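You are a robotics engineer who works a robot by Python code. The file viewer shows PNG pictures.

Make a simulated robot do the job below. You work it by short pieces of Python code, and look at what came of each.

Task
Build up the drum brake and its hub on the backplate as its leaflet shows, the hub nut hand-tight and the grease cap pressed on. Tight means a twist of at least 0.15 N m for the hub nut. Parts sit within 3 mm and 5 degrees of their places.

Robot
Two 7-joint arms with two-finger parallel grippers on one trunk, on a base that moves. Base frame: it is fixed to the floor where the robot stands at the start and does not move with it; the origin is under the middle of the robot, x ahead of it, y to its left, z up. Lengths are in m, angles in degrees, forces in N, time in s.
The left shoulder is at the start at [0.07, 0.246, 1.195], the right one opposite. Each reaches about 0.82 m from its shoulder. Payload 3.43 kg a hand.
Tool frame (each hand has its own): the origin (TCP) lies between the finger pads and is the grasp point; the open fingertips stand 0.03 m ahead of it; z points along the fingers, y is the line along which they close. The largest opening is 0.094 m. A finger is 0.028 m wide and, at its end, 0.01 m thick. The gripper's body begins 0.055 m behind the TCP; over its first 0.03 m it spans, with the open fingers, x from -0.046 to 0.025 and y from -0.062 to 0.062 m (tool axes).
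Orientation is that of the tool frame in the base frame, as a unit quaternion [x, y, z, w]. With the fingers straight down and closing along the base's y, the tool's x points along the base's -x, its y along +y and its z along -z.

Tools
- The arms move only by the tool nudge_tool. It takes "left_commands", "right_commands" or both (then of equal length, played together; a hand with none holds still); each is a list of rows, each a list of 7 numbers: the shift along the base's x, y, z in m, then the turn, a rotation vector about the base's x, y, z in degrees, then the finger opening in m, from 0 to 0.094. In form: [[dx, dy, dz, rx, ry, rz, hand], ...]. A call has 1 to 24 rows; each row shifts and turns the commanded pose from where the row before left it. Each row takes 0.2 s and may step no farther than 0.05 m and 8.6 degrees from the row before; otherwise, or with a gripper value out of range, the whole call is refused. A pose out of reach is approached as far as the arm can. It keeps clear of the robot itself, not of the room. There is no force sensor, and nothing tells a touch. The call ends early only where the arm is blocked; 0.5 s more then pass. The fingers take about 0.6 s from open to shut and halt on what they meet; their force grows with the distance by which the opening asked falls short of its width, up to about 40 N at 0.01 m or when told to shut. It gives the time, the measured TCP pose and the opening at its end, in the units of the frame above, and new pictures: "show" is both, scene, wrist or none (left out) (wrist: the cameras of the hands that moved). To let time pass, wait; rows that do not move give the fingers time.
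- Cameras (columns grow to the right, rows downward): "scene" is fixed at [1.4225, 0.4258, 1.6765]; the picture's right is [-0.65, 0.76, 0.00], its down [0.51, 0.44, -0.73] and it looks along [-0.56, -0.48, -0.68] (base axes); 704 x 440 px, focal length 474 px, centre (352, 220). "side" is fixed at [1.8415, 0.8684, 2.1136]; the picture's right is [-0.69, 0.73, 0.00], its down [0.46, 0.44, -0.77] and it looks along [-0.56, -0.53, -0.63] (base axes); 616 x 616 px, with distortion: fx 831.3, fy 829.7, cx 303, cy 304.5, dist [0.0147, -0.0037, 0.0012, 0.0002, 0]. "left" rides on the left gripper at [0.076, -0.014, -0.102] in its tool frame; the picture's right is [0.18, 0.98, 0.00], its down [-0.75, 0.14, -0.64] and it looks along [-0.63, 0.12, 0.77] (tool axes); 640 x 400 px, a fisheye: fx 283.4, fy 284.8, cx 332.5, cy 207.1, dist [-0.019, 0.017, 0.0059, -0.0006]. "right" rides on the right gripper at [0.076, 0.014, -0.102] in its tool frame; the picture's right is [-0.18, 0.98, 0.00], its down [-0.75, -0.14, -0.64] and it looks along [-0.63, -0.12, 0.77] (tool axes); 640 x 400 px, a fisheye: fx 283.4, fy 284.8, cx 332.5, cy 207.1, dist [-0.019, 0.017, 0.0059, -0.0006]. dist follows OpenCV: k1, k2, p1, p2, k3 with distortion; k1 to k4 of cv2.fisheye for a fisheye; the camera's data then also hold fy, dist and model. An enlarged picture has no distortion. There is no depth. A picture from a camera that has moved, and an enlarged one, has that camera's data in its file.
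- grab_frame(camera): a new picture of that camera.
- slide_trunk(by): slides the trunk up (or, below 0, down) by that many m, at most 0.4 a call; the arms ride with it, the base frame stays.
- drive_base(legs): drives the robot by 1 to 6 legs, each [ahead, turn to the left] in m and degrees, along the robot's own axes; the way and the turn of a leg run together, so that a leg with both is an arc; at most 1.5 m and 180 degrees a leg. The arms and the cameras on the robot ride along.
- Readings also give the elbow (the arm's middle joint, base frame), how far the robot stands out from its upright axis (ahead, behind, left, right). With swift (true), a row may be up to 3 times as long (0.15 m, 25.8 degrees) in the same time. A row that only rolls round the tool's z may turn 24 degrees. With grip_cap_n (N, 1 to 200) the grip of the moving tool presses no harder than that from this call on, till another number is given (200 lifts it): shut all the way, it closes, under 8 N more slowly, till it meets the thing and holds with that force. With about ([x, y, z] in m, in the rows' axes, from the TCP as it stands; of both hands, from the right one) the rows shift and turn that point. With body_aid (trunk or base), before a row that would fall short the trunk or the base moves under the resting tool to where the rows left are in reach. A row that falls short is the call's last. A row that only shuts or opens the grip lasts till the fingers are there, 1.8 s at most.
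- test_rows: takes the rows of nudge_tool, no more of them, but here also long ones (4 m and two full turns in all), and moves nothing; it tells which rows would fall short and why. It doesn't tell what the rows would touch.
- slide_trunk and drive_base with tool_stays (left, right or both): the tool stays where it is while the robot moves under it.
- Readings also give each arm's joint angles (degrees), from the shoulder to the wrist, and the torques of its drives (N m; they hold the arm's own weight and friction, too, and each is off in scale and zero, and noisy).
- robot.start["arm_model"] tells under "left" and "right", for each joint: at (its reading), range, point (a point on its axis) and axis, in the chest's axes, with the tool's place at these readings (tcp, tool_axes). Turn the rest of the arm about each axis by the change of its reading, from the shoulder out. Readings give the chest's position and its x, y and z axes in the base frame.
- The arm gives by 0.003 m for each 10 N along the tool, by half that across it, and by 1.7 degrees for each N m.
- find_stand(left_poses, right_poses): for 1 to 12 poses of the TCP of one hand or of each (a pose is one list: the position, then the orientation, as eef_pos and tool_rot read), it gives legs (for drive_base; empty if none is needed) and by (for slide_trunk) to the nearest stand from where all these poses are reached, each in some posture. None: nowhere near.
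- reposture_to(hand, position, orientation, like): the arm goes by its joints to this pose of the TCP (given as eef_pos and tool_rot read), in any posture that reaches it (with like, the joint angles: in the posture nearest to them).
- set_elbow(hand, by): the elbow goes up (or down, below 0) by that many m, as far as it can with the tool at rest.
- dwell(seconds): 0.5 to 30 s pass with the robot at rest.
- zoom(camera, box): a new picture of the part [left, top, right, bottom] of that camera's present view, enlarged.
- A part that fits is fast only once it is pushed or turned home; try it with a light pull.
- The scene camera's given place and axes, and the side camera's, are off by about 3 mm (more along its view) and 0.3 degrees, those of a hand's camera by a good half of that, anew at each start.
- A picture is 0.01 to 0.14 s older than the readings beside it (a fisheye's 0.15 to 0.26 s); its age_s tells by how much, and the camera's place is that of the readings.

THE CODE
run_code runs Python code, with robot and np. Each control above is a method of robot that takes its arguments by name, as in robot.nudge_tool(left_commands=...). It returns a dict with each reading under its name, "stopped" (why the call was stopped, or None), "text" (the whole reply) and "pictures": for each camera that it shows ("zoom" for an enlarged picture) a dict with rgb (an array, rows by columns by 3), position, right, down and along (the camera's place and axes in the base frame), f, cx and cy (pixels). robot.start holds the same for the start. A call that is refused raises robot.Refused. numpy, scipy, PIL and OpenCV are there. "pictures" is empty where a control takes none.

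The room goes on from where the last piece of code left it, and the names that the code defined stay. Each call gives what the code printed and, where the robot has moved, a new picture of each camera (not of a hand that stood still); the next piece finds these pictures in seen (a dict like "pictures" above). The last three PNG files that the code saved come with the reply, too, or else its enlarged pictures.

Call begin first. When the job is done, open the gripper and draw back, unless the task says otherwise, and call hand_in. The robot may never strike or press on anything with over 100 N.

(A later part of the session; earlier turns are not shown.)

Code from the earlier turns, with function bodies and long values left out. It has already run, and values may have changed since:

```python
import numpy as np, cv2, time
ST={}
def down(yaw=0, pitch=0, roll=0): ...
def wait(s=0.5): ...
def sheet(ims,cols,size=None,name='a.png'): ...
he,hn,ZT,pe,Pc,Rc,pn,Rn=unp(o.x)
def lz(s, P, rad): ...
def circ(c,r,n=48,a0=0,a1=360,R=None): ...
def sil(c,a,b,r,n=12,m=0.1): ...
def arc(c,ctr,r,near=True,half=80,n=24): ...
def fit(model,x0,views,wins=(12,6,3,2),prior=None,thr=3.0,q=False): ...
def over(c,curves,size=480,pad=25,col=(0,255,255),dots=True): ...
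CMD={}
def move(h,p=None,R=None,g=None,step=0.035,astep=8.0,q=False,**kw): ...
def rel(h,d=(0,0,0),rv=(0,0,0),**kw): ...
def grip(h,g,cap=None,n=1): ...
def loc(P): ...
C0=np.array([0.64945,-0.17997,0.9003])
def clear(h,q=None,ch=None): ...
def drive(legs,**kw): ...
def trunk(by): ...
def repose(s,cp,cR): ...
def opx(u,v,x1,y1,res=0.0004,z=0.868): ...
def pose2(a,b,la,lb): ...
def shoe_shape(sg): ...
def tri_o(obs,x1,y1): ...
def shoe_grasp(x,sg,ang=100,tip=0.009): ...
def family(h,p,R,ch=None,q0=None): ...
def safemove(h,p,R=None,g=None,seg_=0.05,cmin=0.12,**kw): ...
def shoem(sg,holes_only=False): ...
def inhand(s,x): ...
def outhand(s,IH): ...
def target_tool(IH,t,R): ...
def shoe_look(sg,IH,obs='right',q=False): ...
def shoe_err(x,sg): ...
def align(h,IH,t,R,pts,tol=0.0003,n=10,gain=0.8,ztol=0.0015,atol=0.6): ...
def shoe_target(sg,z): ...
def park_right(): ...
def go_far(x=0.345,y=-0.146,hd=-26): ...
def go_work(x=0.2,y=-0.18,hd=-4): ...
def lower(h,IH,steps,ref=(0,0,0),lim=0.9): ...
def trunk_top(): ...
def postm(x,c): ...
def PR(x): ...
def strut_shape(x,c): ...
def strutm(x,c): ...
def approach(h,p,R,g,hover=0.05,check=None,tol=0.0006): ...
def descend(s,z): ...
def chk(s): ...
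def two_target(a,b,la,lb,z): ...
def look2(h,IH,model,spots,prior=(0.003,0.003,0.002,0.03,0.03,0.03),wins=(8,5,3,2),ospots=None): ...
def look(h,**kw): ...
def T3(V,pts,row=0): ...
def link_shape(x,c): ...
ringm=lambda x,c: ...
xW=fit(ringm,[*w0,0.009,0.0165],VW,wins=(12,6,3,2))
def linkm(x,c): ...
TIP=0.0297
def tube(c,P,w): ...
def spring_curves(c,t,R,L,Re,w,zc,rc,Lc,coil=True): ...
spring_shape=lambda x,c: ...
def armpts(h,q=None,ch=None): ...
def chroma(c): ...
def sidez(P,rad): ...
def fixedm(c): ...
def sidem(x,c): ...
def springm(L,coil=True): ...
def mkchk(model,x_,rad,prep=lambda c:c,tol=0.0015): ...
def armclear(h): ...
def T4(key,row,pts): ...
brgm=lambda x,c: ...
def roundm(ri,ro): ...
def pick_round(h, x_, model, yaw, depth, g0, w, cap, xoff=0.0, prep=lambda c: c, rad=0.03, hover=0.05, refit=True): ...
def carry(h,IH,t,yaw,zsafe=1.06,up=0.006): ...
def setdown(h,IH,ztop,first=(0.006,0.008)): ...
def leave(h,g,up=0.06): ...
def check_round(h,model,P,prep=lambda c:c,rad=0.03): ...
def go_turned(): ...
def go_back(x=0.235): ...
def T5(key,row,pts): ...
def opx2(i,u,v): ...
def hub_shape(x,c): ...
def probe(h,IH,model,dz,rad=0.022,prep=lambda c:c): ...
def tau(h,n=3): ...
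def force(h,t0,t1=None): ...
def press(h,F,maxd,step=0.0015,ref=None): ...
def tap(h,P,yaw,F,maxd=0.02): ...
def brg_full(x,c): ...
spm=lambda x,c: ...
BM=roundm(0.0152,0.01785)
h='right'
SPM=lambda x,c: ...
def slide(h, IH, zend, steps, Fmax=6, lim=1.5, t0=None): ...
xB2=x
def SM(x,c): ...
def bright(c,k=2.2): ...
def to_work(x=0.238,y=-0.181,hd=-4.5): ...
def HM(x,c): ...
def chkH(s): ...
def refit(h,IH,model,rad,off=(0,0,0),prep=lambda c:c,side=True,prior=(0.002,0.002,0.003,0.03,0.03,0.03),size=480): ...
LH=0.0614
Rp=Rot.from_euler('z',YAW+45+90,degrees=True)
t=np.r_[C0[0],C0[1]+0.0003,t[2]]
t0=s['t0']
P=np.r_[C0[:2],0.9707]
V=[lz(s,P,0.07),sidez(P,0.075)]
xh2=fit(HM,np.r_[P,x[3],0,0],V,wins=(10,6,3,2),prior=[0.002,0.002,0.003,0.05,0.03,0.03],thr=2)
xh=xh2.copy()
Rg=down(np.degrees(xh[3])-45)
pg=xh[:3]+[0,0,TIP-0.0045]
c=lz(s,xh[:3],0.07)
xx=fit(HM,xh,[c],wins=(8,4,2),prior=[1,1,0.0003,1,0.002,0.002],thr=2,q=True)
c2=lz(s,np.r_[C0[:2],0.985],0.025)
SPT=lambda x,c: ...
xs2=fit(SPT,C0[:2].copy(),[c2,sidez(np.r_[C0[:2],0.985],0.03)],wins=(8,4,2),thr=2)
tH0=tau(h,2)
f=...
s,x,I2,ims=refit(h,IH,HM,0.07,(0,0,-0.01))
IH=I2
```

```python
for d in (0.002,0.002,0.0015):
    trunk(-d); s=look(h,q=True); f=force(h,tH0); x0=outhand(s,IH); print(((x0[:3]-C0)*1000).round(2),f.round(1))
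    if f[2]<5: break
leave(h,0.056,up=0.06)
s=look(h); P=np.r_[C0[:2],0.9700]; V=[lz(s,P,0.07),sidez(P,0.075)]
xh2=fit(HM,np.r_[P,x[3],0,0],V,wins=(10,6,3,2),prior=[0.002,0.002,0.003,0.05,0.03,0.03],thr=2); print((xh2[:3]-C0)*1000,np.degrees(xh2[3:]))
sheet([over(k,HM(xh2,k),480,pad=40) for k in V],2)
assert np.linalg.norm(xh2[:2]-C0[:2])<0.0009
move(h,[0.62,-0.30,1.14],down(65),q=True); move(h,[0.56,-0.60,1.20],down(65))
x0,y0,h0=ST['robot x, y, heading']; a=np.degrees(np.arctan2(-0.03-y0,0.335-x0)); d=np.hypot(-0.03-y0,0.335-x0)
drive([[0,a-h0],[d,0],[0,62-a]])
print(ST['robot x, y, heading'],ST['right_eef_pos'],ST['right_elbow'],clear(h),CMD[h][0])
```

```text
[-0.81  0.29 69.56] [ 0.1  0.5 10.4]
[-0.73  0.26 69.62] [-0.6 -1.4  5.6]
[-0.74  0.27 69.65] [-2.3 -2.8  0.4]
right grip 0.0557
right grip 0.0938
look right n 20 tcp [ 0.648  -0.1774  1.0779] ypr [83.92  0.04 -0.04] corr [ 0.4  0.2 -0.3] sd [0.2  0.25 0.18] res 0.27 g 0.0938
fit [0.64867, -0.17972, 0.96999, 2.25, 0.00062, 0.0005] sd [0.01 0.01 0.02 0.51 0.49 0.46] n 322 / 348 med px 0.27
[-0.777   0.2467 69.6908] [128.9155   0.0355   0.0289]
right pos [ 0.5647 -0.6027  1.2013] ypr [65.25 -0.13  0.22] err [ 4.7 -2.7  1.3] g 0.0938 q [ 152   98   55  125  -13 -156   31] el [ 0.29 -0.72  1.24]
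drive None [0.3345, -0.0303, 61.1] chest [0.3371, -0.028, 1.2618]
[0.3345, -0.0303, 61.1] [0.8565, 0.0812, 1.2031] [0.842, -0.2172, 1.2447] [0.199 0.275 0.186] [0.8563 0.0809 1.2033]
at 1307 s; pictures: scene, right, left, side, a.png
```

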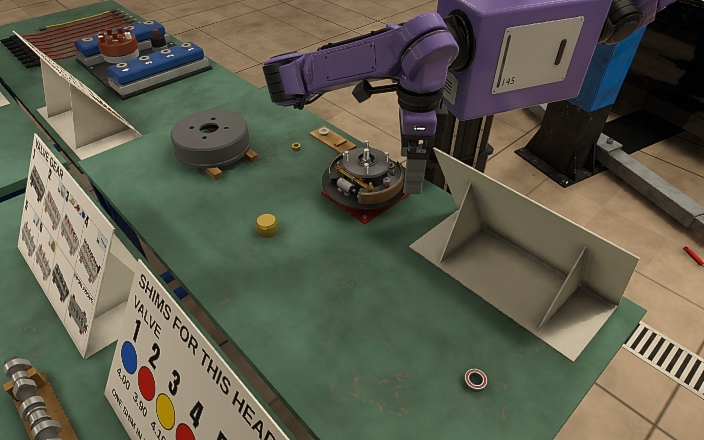

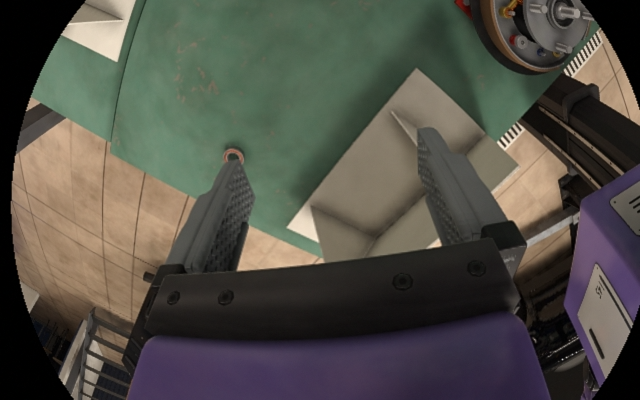

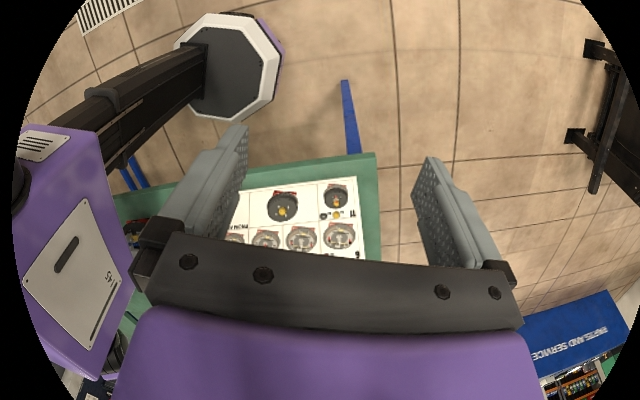

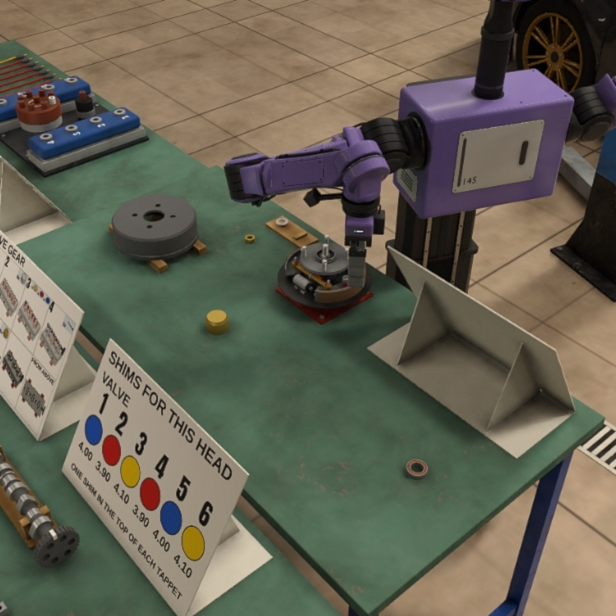

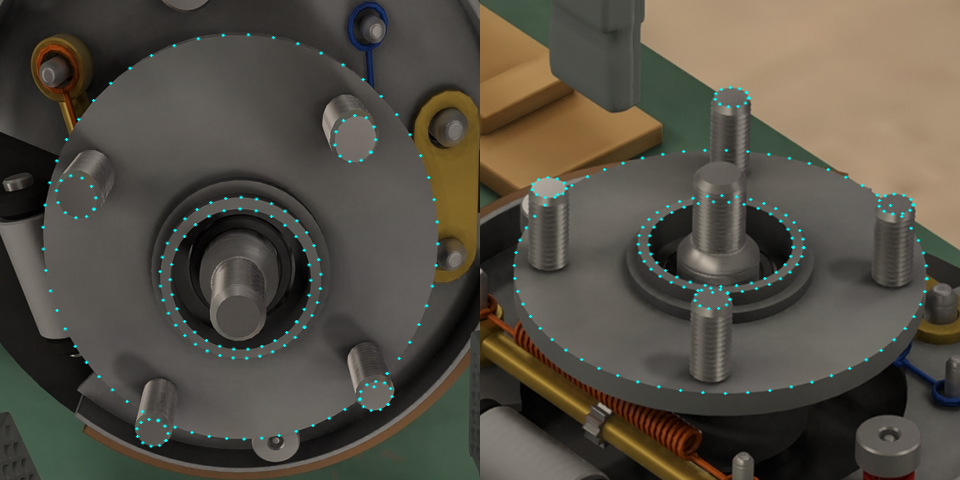

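```python
safemove(h,[0.91,0.24,1.08],down(135),cmin=0.11); s=look(h)
safemove(h,[0.93,0.30,0.98],down(135),cmin=0.11); s=look(h)
c2=chroma(lz(s,xB2[:3],0.035)); c3=chroma(sidez(xB2[:3],0.035))
x=fit(BM,np.r_[xB2[:3],0,0,0],[c2,c3],wins=(10,5,2),prior=[0.002,0.002,0.002,0.001,0.001,0.001],thr=2)
c2.pop('sm'); c3.pop('sm')
mb=lambda y,c:[arc(c,[x[0],x[1],y[0]],y[1],True,70),arc(c,[x[0],x[1],x[2]-0.0007],y[1],False,70)]
y=fit(mb,np.array([ZT+0.0007,0.0205]),[c2,c3],wins=(10,5,2),thr=2); print('height',x[2]-y[0]+0.0007)
xB2=np.r_[x[:3],0.0152,0.01785]
IH,im=pick_round(h,xB2,BM,135,0.0050,0.056,0.041,30,prep=chroma,rad=0.03)
print(IH[0],IH[1].as_rotvec(degrees=True)); sheet([im]+[over(k,mb(y,k),400,pad=40) for k in (c2,c3)],3)
```

```text
right pos [0.9119 0.2429 1.0804] ypr [134.82  -0.     0.  ] err [1.9 2.9 0.4] g 0.0938 q [125  63  47  96 -48 -93 -20] el [ 0.87 -0.09  1.33]
  clear [0.195 0.255 0.201]
look right n 64 tcp [0.914  0.2433 1.0809] ypr [134.89   0.03   0.03] corr [1.8 1.4 0.2] sd [0.13 0.13 0.05] res 0.25 g 0.0938
right pos [0.926  0.2996 0.9789] ypr [134.97   0.06   0.15] err [-4.  -0.4 -1.1] g 0.0938 q [106  49  50  79 -51 -77 -30] el [ 0.86 -0.    1.3 ]
  clear [0.178 0.216 0.209]
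look right n 45 tcp [0.9282 0.2993 0.9803] ypr [134.9    0.07   0.04] corr [ 0.4 -1.   0.4] sd [0.08 0.12 0.06] res 0.28 g 0.0938
fit [0.93652, 0.32031, 0.86352, -0.0, -8e-05, -0.00121] sd [0.01 0.01 0.02 1.   0.83 0.81] n 132 / 132 med px 0.42
fit [0.85203, 0.02059] sd [0.04 0.01] n 80 / 96 med px 0.35
height 0.012188459788121518
right pos [0.9344 0.3206 0.9357] ypr [135.33   0.02   0.26] err [-2.1  0.3 -2.5] g 0.056 q [ 98  42  51  68 -50 -73 -36] el [0.86 0.03 1.28]
look right n 25 tcp [0.9359 0.3215 0.9359] ypr [135.44   0.01   0.1 ] corr [1.6 1.5 0.2] sd [0.11 0.13 0.05] res 0.31 g 0.056
  part shift [  0.07   0.06  -0.34 -33.24  -0.42  -0.69]
  edge share 1.00
  servo n 21 err mm [-0.82  0.42 -0.86] deg [-0.02 -0.09  0.08]
  servo n 21 err mm [-0.18  0.93 -0.72] deg [-0.01 -0.06  0.1 ]
  servo n 20 err mm [0.4  0.21 0.5 ] deg [-0.01 -0.07  0.11]
  part shift [  0.27  -0.04  -0.28 -73.69  -0.1   -0.62]
  edge share 1.00
  grasp err [ 0.75 -0.52  0.08]
right grip 0.046
right grip 0.0397
look right n 20 tcp [0.9361 0.3204 0.9087] ypr [134.89  -0.01  -0.47] corr [ 0.6 -0.3 -0.2] sd [0.09 0.11 0.04] res 0.37 g 0.0397
fit [0.93785, 0.31892, 0.8838, -2e-05, 0.00332, -0.0221] sd [0.04 0.04 0.09 1.   2.39 2.35] n 51 / 66 med px 0.50
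  in-hand shift [  0.97  -0.97  -0.27   0.    -2.49 -15.03]
[0.0023 0.     0.0249] [-166.0197   68.9531    1.4273]
at 1327 s; pictures: scene, right, left, side, a.png
```

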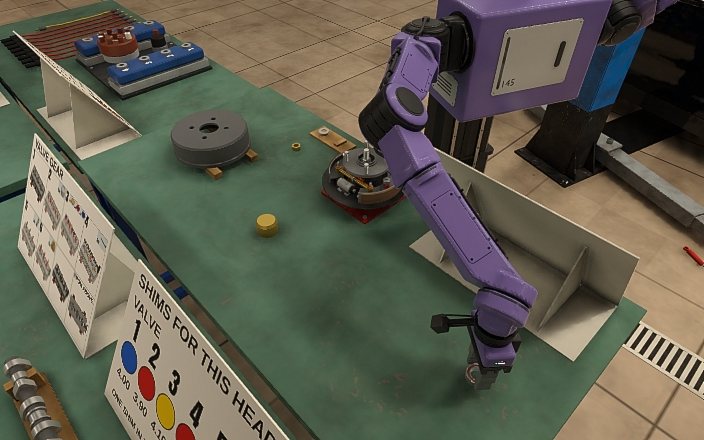

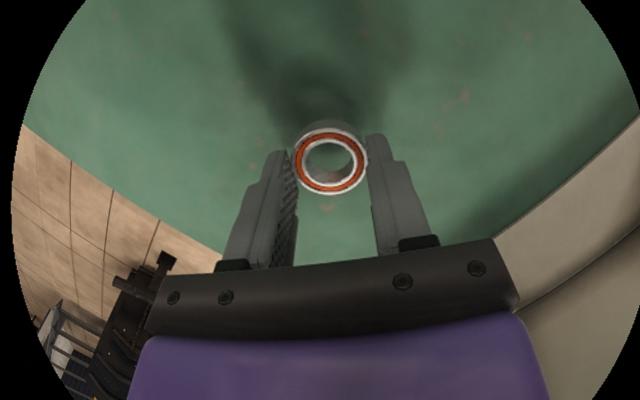

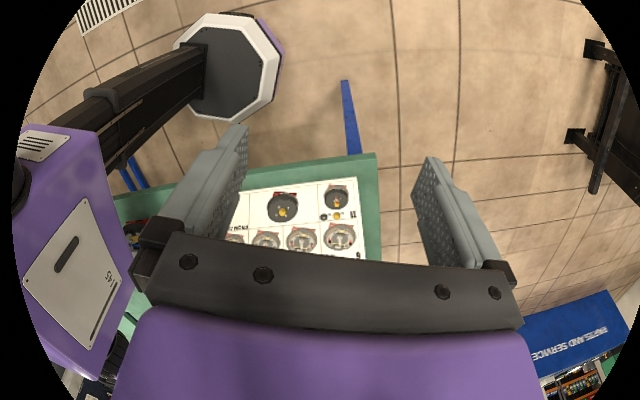

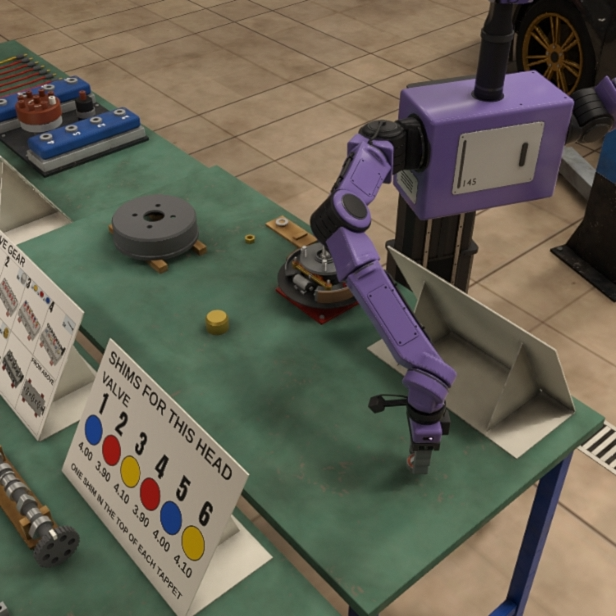

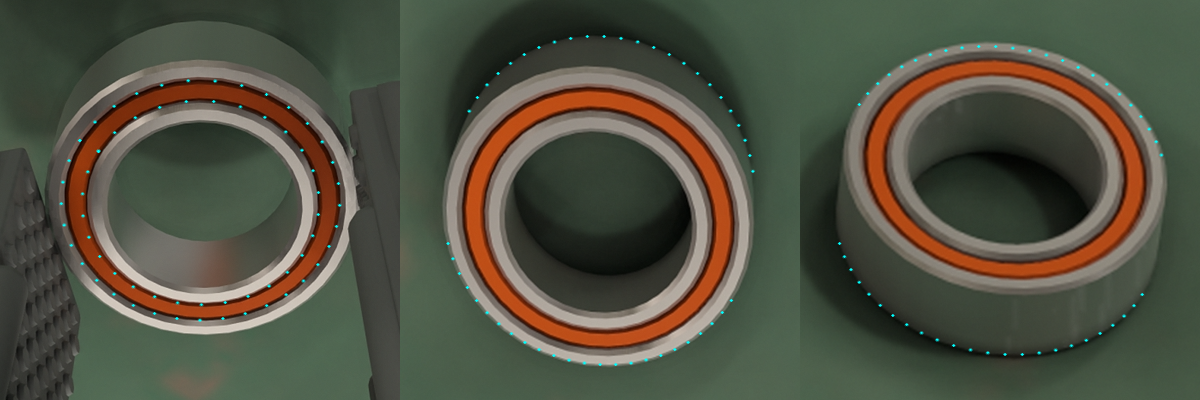

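```python
def BM2(x,c):
    R=PR(x); return BM(x,c)+[arc(c,x[:3]+R.apply([0,0,-0.0113]),0.0205,True,60)]
s,x,I2,ims=refit(h,IH,BM,0.03,prep=chroma,prior=(0.002,0.002,0.003,0.001,0.03,0.03)); print(I2[0])
wait(3); s,x,I3,ims2=refit(h,I2,BM,0.03,prep=chroma,prior=(0.002,0.002,0.003,0.001,0.03,0.03)); print(I3[0]); sheet(ims+ims2,2)
```

```text
look right n 20 tcp [0.9362 0.3205 0.9086] ypr [134.89   0.01  -0.45] corr [ 0.7 -0.1 -0.3] sd [0.09 0.11 0.05] res 0.42 g 0.0397
fit [0.93732, 0.31968, 0.8819, -0.0001, 0.00211, 0.00525] sd [0.02 0.02 0.03 1.   1.57 2.15] n 84 / 132 med px 0.44
  in-hand change mm [-0.97  0.01  1.83] deg [-1.14 -1.04  0.01] tilt [0.12 0.3 ] g 0.0397
[0.0013 0.     0.0267]
look right n 20 tcp [0.9362 0.3206 0.9086] ypr [134.9    0.    -0.44] corr [ 0.6  0.  -0.2] sd [0.1  0.11 0.05] res 0.41 g 0.0397
fit [0.93729, 0.31976, 0.88186, 5e-05, 0.00172, 0.0058] sd [0.01 0.02 0.03 1.   1.47 2.  ] n 85 / 132 med px 0.36
  in-hand change mm [-0.02  0.02  0.01] deg [-0.02 -0.01  0.  ] tilt [0.1  0.33] g 0.0397
[0.0013 0.     0.0267]
at 1331 s; pictures: scene, side, a.png
```

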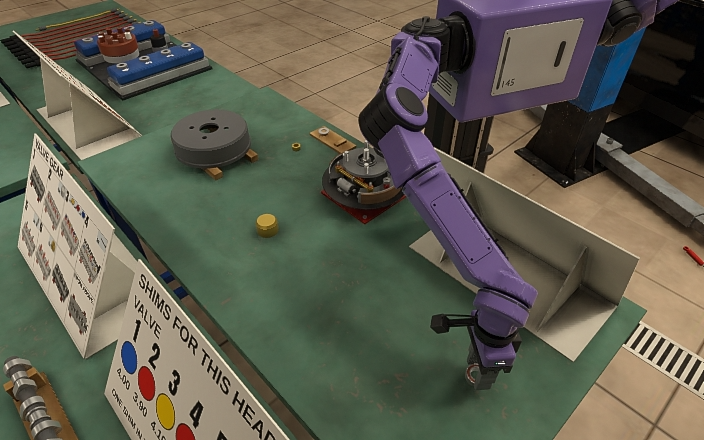

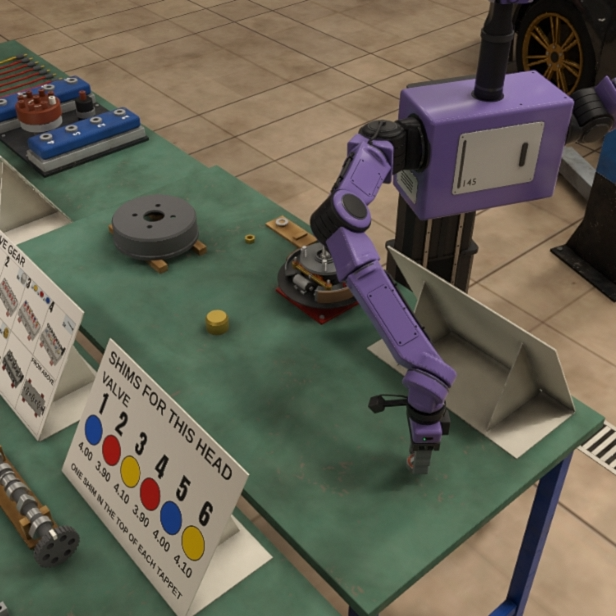

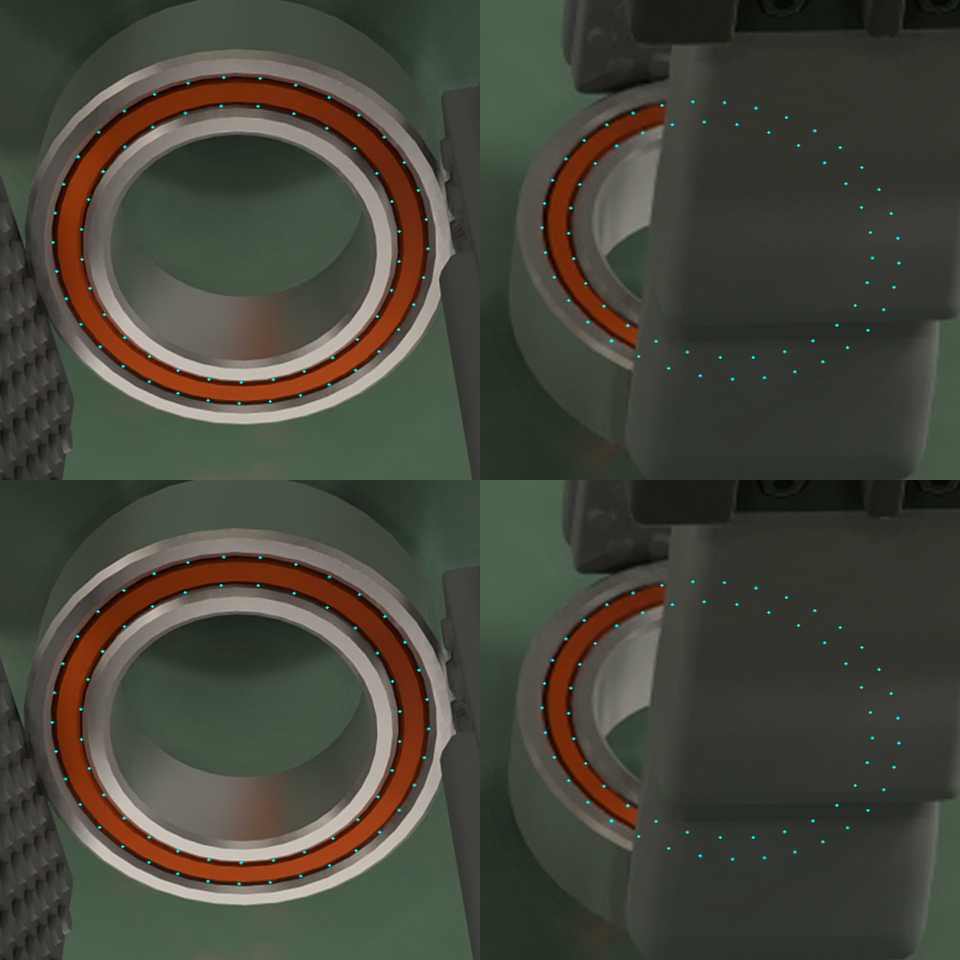

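```python
IH=I3; s=look(h,q=True); z=outhand(s,IH)[2]; trunk(-(z-0.8633)+0.002); s=look(h,q=True); z=outhand(s,IH)[2]; print(z); trunk(-(z-0.8631)); s=look(h,q=True); print(outhand(s,IH)[2],s['p'])
grip(h,0.047); s=look(h,q=True); print(s['p'])
trunk(0.8635+TIP-0.0052-s['p'][2]); s=look(h,q=True); print(s['p'])
grip(h,0.0,cap=30); s=look(h,q=True); print(s['p']); IH=inhand(s,np.r_[s['p'][:2],0.8635,0,0,0])
trunk_top(); s,x,I2,ims=refit(h,IH,BM,0.03,prep=chroma,prior=(0.002,0.002,0.003,0.001,0.03,0.03)); IH=I2; print(IH[0]); sheet(ims,2)
```

```text
0.8649637506136807
0.863340741099831 [0.9361 0.3206 0.8901]
right grip 0.0469
[0.9361 0.3208 0.8899]
[0.9363 0.3208 0.8878]
right grip 0.0399
[0.9358 0.3206 0.8875]
look right n 20 tcp [0.9359 0.3206 0.9082] ypr [134.88  -0.02  -0.39] corr [0.1 0.3 0.7] sd [0.09 0.11 0.05] res 0.50 g 0.0399
fit [0.93703, 0.31961, 0.88554, -9e-05, 0.10797, 0.06939] sd [0.02 0.02 0.03 1.   2.39 3.01] n 70 / 132 med px 0.56
  in-hand change mm [ 1.55 -0.14 -1.37] deg [ 1.58 -7.19  0.05] tilt [6.19 3.98] g 0.0399
[0.0015 0.     0.0226]
at 1340 s; pictures: scene, side, a.png
```

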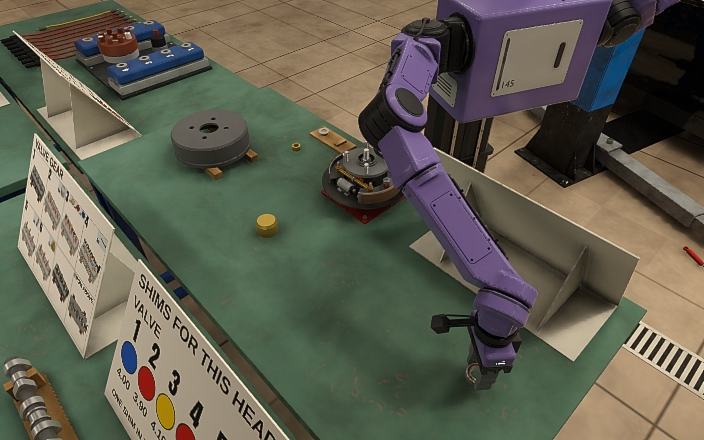

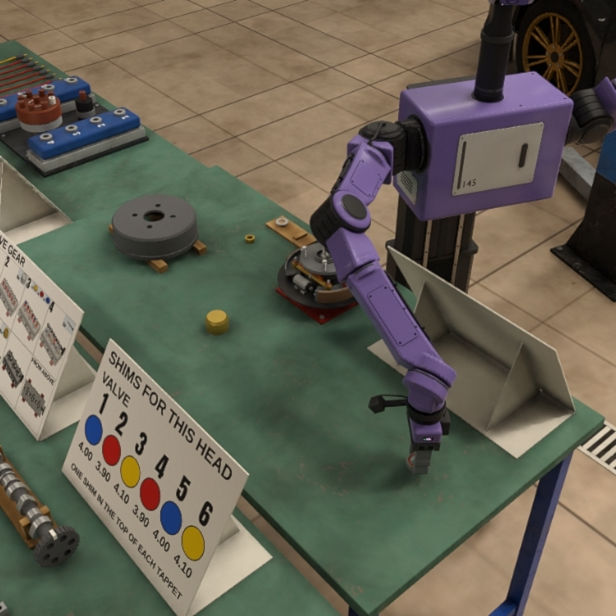

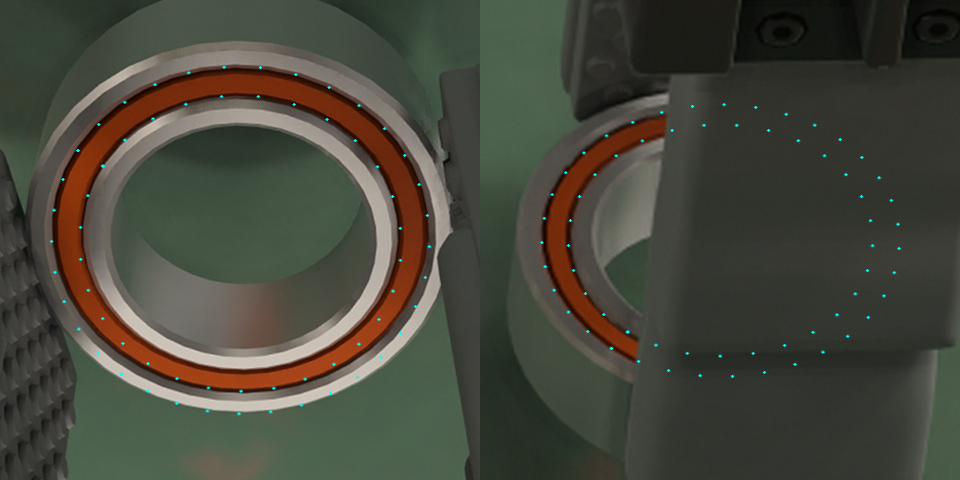

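```python
s=look(h); P=s['p']+s['R'].apply([0.0013,0,0.0255]); V=[chroma(lz(s,P,0.03)),chroma(sidez(P,0.033))]
for z0 in (0.024,0.026):
    P=s['p']+s['R'].apply([0.0013,0,z0])
    x=fit(BM,np.r_[P,0,0,0],V[:1],wins=(8,5,3,2),prior=[0.002,0.002,0.003,0.001,0.01,0.01],thr=2); print(inhand(s,x)[0],np.degrees(x[4:]))
    x=fit(BM,x,V,wins=(5,3,2),prior=[0.002,0.002,0.003,0.001,0.01,0.01],thr=2); print(inhand(s,x)[0],np.degrees(x[4:]))
sheet([over(k,BM2(x,k),560,pad=70) for k in V],2)
```

```text
look right n 20 tcp [0.936  0.3207 0.908 ] ypr [134.87   0.01  -0.4 ] corr [0.3 0.4 0.3] sd [0.09 0.11 0.05] res 0.39 g 0.0399
fit [0.93699, 0.31994, 0.88324, -0.0, 0.00469, 0.00408] sd [0.03 0.05 0.1  1.   2.15 2.2 ] n 66 / 66 med px 0.33
[ 0.0012 -0.0001  0.0248] [0.2685 0.2337]
fit [0.93711, 0.31972, 0.88371, -0.0, -0.00427, 0.00167] sd [0.01 0.02 0.03 1.   1.43 1.89] n 83 / 132 med px 0.32
[0.0015 0.     0.0243] [-0.2449  0.0958]
fit [0.93698, 0.31994, 0.88323, -0.0, 0.00478, 0.0044] sd [0.03 0.05 0.1  1.   2.16 2.18] n 66 / 66 med px 0.33
[ 0.0012 -0.0001  0.0248] [0.2737 0.2523]
fit [0.9371, 0.31972, 0.88371, -0.0, -0.00426, 0.00164] sd [0.01 0.02 0.03 1.   1.43 1.89] n 83 / 132 med px 0.32
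[0.0015 0.     0.0243] [-0.244  0.094]
at 1340 s; pictures: scene, side, a.png
```

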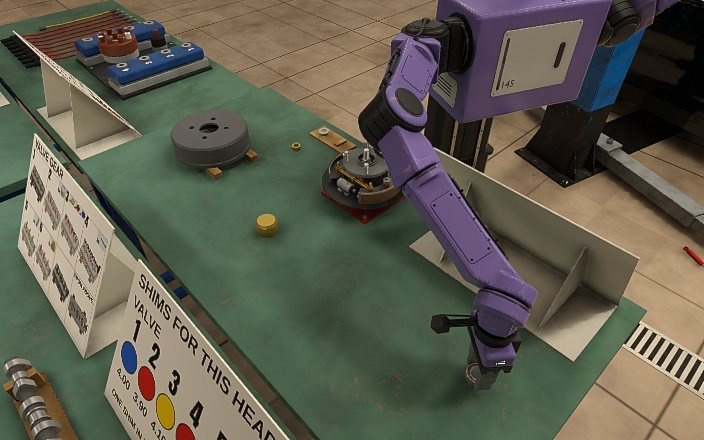

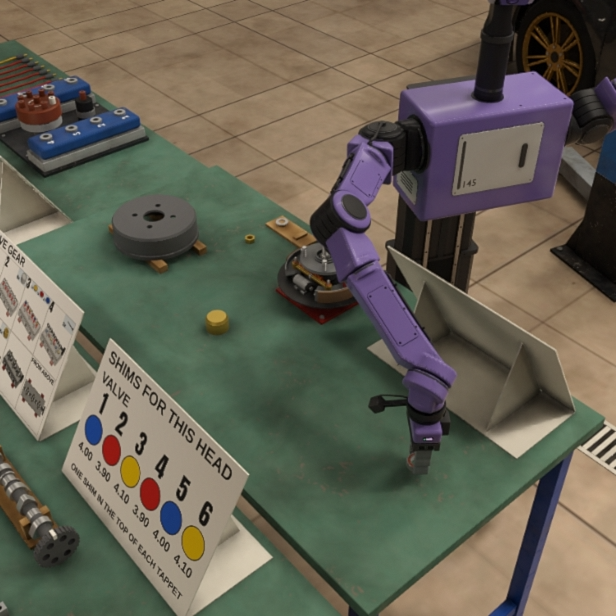

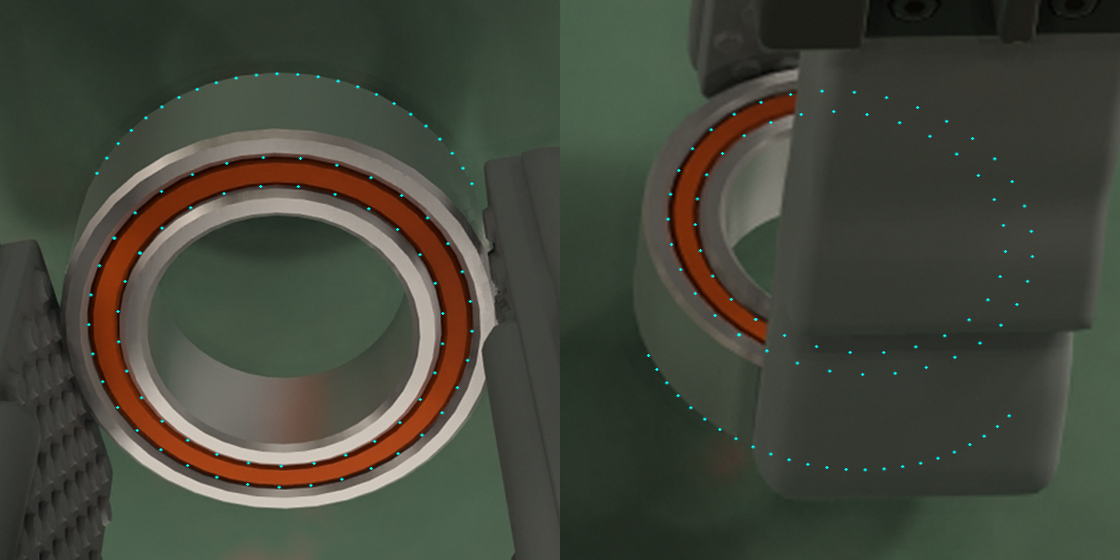

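```python
IH=inhand(s,np.r_[s['p']+s['R'].apply([0.00135,0,0.0245]),0,0,0.002])
safemove(h,[0.92,0.22,1.03],down(135),cmin=0.10); safemove(h,[0.87,0.12,1.19],down(128),cmin=0.10)
to_work(); 
move(h,[0.64,-0.36,1.13],down(30),q=True); s=look(h)
SP=np.array([C0[0]-0.0004,C0[1]+0.0001])
t=np.r_[SP,1.012]
Rp=carry(h,IH,t,-6,zsafe=1.09,up=0.006)
s=align(h,IH,t,Rp,[0,0,0],tol=0.0004,atol=0.5,ztol=0.003)
s,x,I2,ims=refit(h,IH,BM,0.03,prep=chroma,prior=(0.001,0.001,0.001,0.001,0.01,0.01)); print((x[:3]-C0)*1000); sheet(ims,2)
```

```text
right pos [0.9159 0.218  1.0309] ypr [134.82   0.09  -0.21] err [-4.1 -2.   0.9] g 0.0399 q [122  67  45 100 -55 -87 -22] el [ 0.87 -0.1   1.31]
  clear [0.191 0.232 0.207]
right pos [0.8664 0.1199 1.1886] ypr [128.41  -0.15   0.05] err [-3.6 -0.1 -1.4] g 0.0399 q [ 153   89   47  119  -27 -137   16] el [ 0.85 -0.2   1.28]
  clear [0.198 0.279 0.184]
drive None [0.2421, -0.1749, -3.9] chest [0.2428, -0.1745, 1.2584]
look right n 48 tcp [ 0.6396 -0.3599  1.1327] ypr [29.85 -0.16 -0.17] corr [-0.6  0.  -0. ] sd [0.25 0.25 0.11] res 0.21 g 0.0399
right pos [ 0.6542 -0.1789  1.0871] ypr [-5.84 -0.    0.  ] err [ 3.8  0.9 -2.9] g 0.0399 q [131   5  55 103 -31 -69  94] el [ 0.52 -0.45  1.44]
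look right n 31 tcp [ 0.6537 -0.1777  1.0876] ypr [-5.86  0.09 -0.19] corr [0.7 0.6 0.4] sd [0.18 0.19 0.11] res 0.23 g 0.0399
  align n 44 max 1.72 [ 1.34  1.08 -7.83] [ 0.11  0.46 -0.11]
  align n 42 max 1.16 [ 0.15  1.16 -1.9 ] [ 0.08 -0.24 -0.09]
  align n 42 max 0.44 [-0.13 -0.42 -0.64] [ 0.06 -0.26 -0.1 ]
  align n 42 max 0.46 [-0.22 -0.4  -0.7 ] [ 0.05 -0.25 -0.1 ]
  align n 42 max 0.81 [-0.57 -0.57 -0.29] [ 0.07 -0.28 -0.09]
  align n 42 max 1.01 [0.79 0.63 0.  ] [ 0.05 -0.29 -0.09]
  align n 42 max 0.34 [-0.19 -0.29 -0.03] [ 0.09 -0.26 -0.1 ]
look right n 42 tcp [ 0.6509 -0.1795  1.0368] ypr [-5.9  -0.34 -0.56] corr [ 0.1  0.7 -0.4] sd [0.12 0.13 0.09] res 0.37 g 0.0399
fit [0.64942, -0.17958, 1.01225, -2.45699, 0.00012, 0.00601] sd [0.02 0.01 0.03 1.   1.74 1.28] n 103 / 132 med px 0.50
  in-hand change mm [ 0.   -0.01  0.03] deg [-0.06  0.08 -0.  ] tilt [0.01 0.34] g 0.0399
[ -0.0282   0.3889 111.9484]
at 1367 s; pictures: scene, right, left, side, a.png
```

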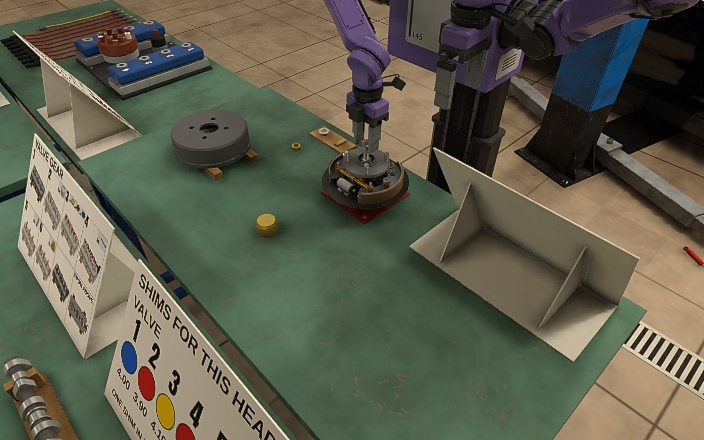

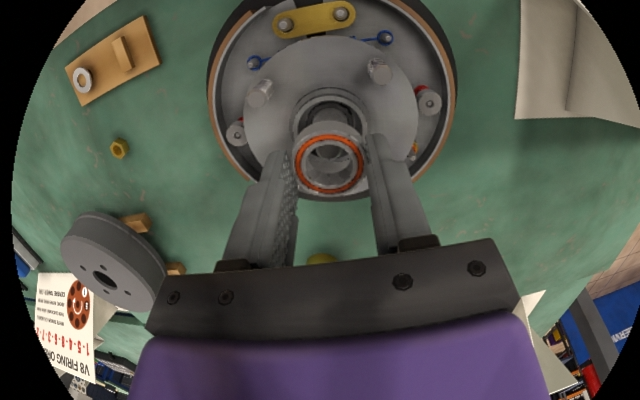

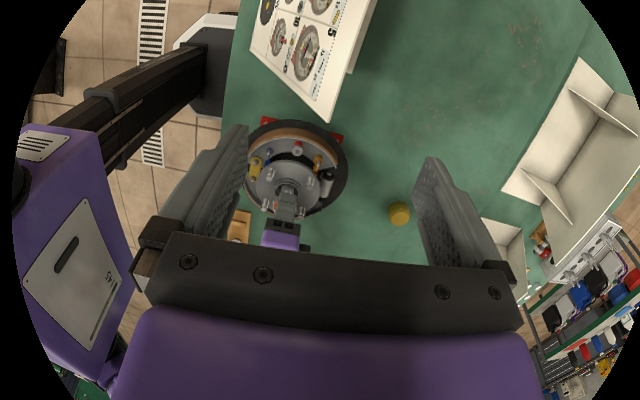

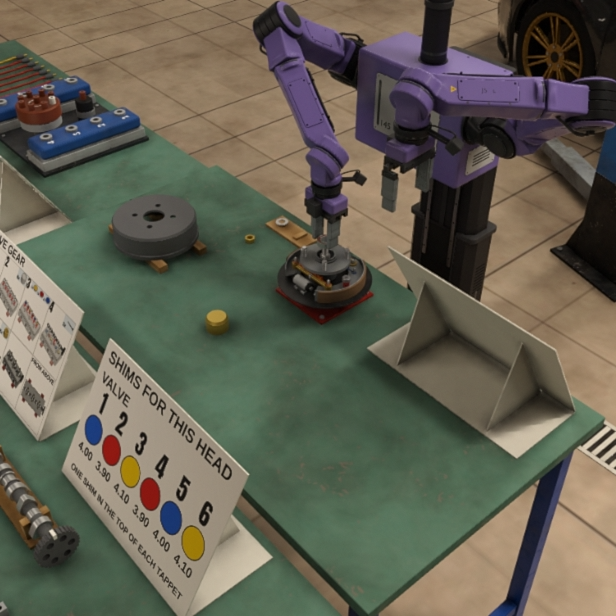

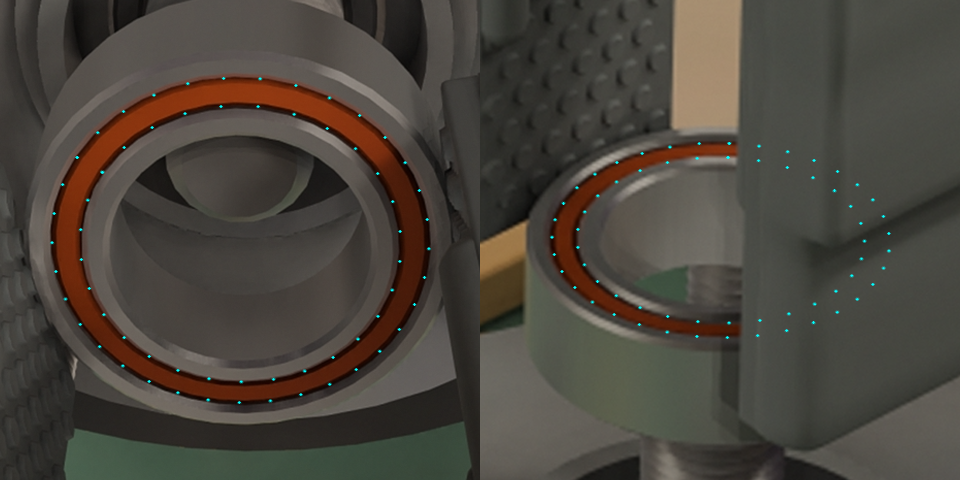

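```python
IH=I2
s=slide(h,IH,0.9845,[0.012,0.010,0.006],Fmax=4); t0=s['t0']
if not s['contact']: s=slide(h,IH,0.9755,[0.0015],Fmax=7,t0=t0)
print('tips above collar',(s['p'][2]-TIP-0.9700)*1000)
s,x,I2,ims=refit(h,IH,BM,0.035,prep=chroma,prior=(0.001,0.001,0.001,0.001,0.01,0.01)); print((x[:3]-C0)*1000); sheet(ims,2)
```

```text
z 0.9998 xy [0.01 0.61] lag -0.5 F [ 0.6  1.  -1.2] n 42
  z 0.9901 xy [-0.52  0.32] lag -0.1 F [ 0.8  1.2 -1.4] n 42
  z 0.9842 xy [-0.25  0.53] lag -0.4 F [ 0.5  1.1 -0.8] n 39
  z 0.9828 xy [0.   0.82] lag 0.1 F [-0.2 -0.1  0.5] n 38
  z 0.9810 xy [-0.19  0.3 ] lag -0.2 F [ 0.1  0.5 -0.5] n 38
  z 0.9796 xy [-0.18  0.46] lag -0.1 F [ 0.1 -0.2  0.3] n 38
  z 0.9784 xy [-0.08  0.56] lag 0.2 F [0.2 0.2 0. ] n 38
  z 0.9771 xy [-0.05  0.56] lag 0.4 F [ 1.1  1.2 -1.1] n 39
  z 0.9754 xy [-0.08  0.52] lag 0.2 F [ 0.6  0.8 -0.4] n 38
tips above collar 0.26549629033978395
look right n 39 tcp [ 0.6509 -0.1794  1.    ] ypr [-5.9  -0.33 -0.6 ] corr [-0.2  0.1  0.2] sd [0.11 0.11 0.08] res 0.44 g 0.0399
fit [0.64936, -0.17958, 0.9753, -2.45687, -0.00212, 0.00584] sd [0.02 0.01 0.03 1.   1.89 2.44] n 83 / 132 med px 0.31
  in-hand change mm [ 0.01 -0.09  0.15] deg [ 0.09 -0.02  0.  ] tilt [-0.12  0.33] g 0.0399
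[-0.0872  0.3896 74.9968]
at 1380 s; pictures: scene, right, left, side, a.png
```

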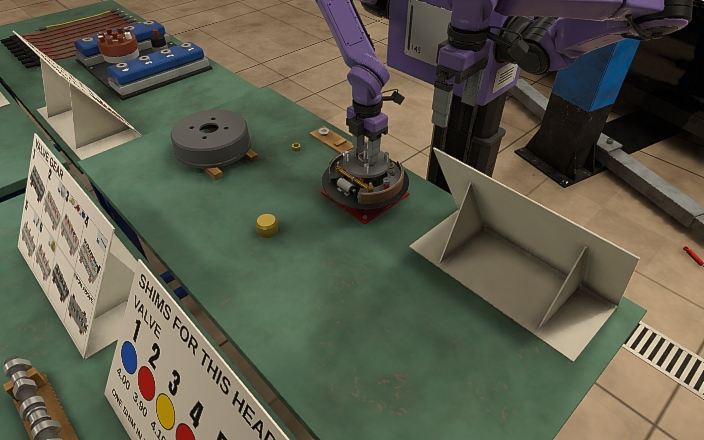

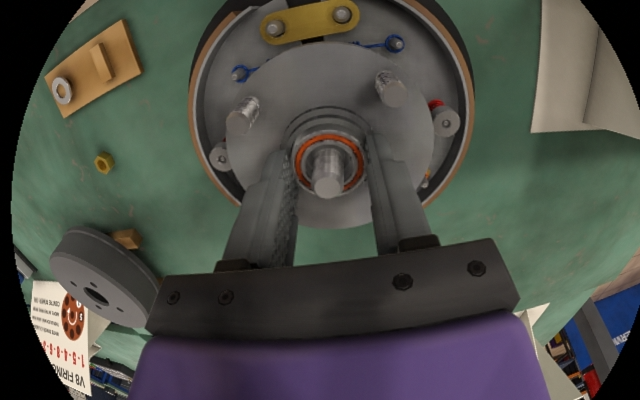

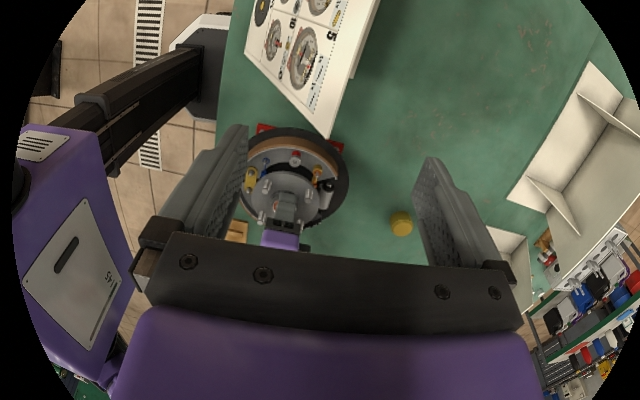

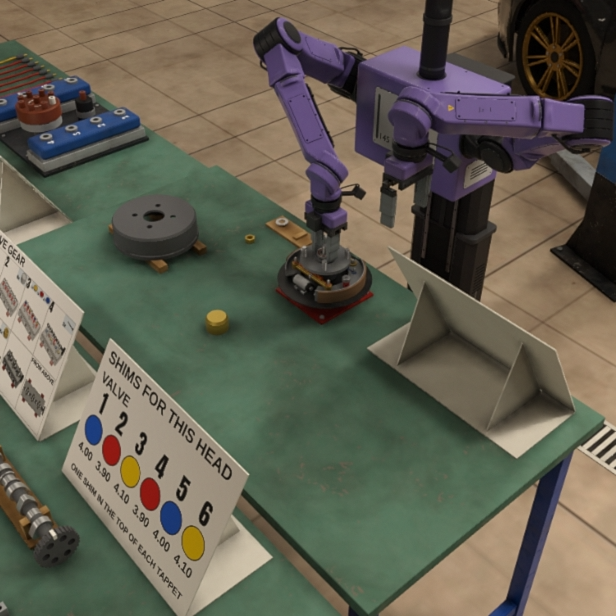

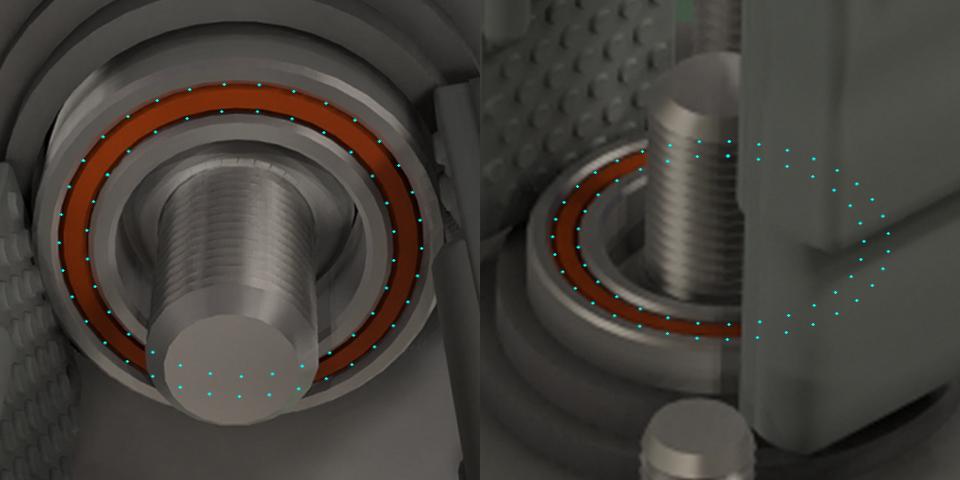

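```python
grip(h,0.047); wait(0.5); trunk(0.012)
x,ims=check_round(h,BM,np.r_[SP,0.9718],prep=chroma,rad=0.035); print(x[2])
grip(h,0.025); s=look(h,q=True); trunk(x[2]+0.001+TIP-s['p'][2])
s,lag=press(h,12,0.012); print('tips z',s['p'][2]-TIP)
trunk_top(); grip(h,0.094,cap=200)
x,ims2=check_round(h,BM,np.r_[SP,0.9718],prep=chroma,rad=0.035); print(x[2]); sheet(ims+ims2,2)
```

```text
right grip 0.0469
look right n 39 tcp [ 0.6508 -0.1794  1.0113] ypr [-5.89 -0.34 -0.62] corr [ 0.3  0.  -1.3] sd [0.12 0.12 0.08] res 0.34 g 0.0469
fit [0.64883, -0.17999, 0.97217, 0.0, -0.00086, -0.00275] sd [0.02 0.01 0.03 1.   2.04 2.73] n 83 / 132 med px 0.30
  off [-0.22 -0.12  0.37] tilt [-0.  -0.2]
0.972170623370209
right grip 0.0248
   down 1.5 lag 0.8 tip z 0.0726 F [ 0.1 -0.3 -0.9]
   down 3.0 lag 2.2 tip z 0.0725 F [-0.2 -0.4 -3.9]
   down 4.5 lag 3.7 tip z 0.0725 F [ 0.4  0.3 -6.8]
   down 6.0 lag 5.2 tip z 0.0725 F [  0.4   0.8 -10.9]
   down 7.5 lag 6.6 tip z 0.0724 F [  0.2   1.1 -12.8]
tips z 0.9727109228687251
right grip 0.094
look right n 31 tcp [ 0.6509 -0.1793  1.0359] ypr [-5.9  -0.35 -0.67] corr [ 0.3 -0.3 -0.2] sd [0.14 0.15 0.09] res 0.39 g 0.094
fit [0.6489, -0.1798, 0.9723, 0.0, 0.00903, -0.00138] sd [0.01 0.01 0.02 1.   2.05 1.64] n 109 / 132 med px 0.50
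  off [-0.15  0.07  0.5 ] tilt [ 0.5 -0.1]
0.9722997288441065
at 1395 s; pictures: scene, right, left, side, a.png
```

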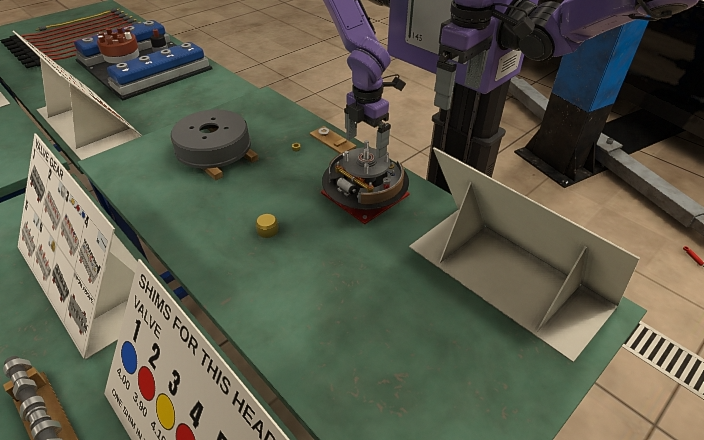

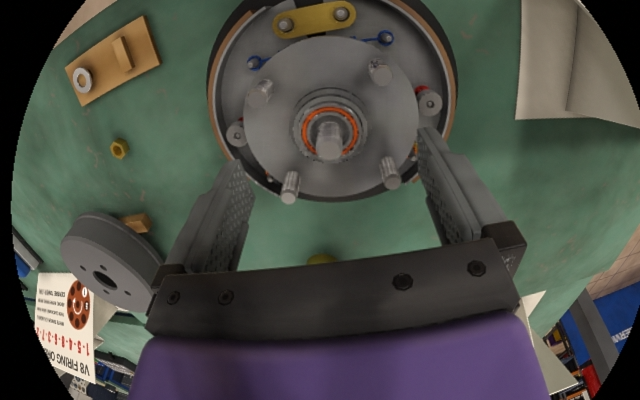

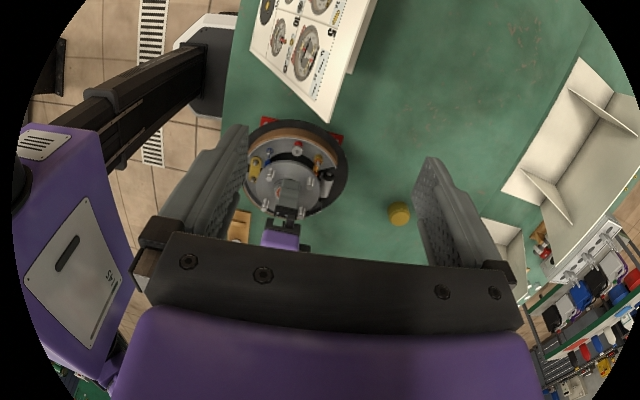

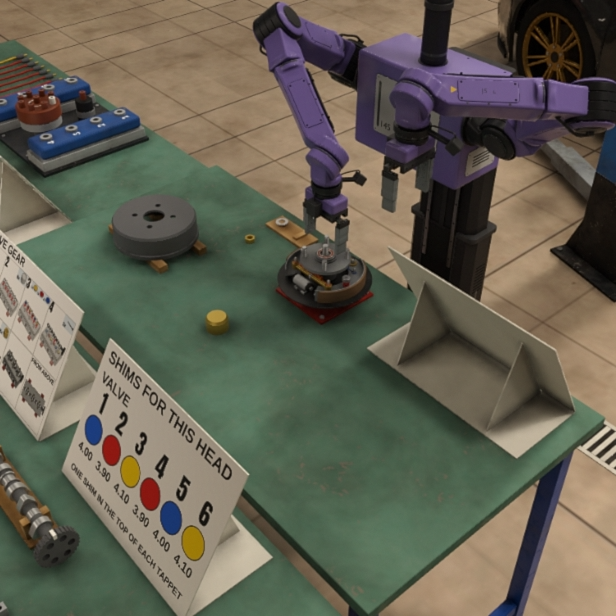

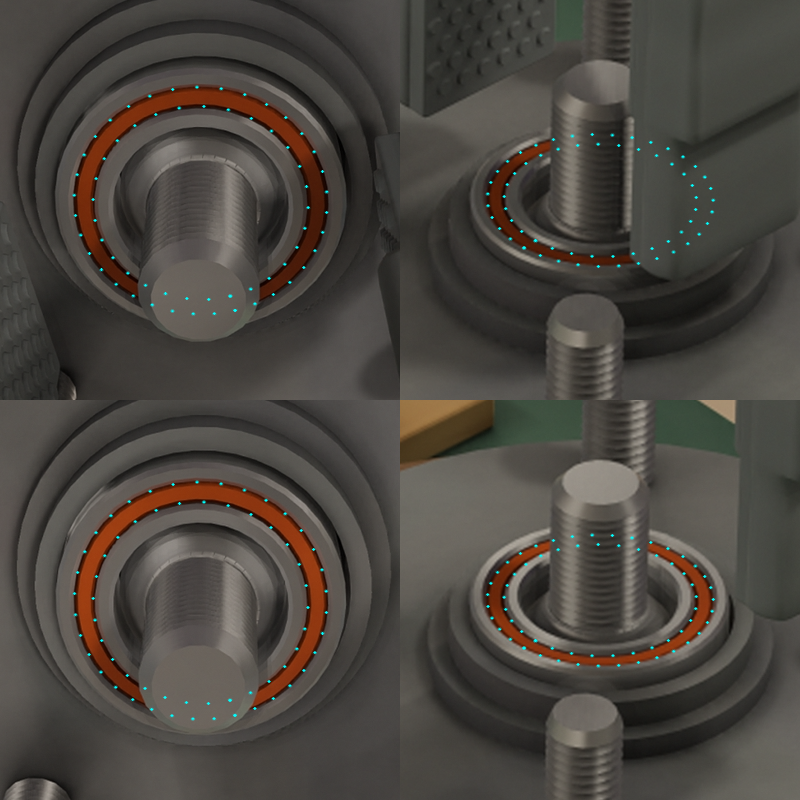

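```python
rel(h,[0,0,0.04],step=0.02,q=True); move(h,[0.58,-0.42,1.05],down(40),q=True); move(h,[0.56,-0.47,0.965],down(84)); s=look(h)
print(xW)
PN=np.array([0.622,-0.475,0.857])
cw=lz(s,xW[:3]-[0,0,0.003],0.028); cw2=sidez(xW[:3],0.03); cn=lz(s,PN,0.025); cn2=sidez(PN,0.03)
sheet([cw,cw2,cn,cn2],2,(480,480))
```

```text
right pos [ 0.5602 -0.4706  0.9649] ypr [83.68  0.23  0.26] err [ 0.2 -0.6 -0.1] g 0.094 q [127  74  29 136 -79 -78  -6] el [ 0.36 -0.71  1.29]
look right n 41 tcp [ 0.559  -0.472   0.9649] ypr [83.61  0.2   0.27] corr [-1.  -1.5 -0.7] sd [0.08 0.09 0.06] res 0.28 g 0.094
[ 0.5134 -0.458   0.8691  0.0085  0.017 ]
at 1400 s; pictures: scene, right, side, a.png
```

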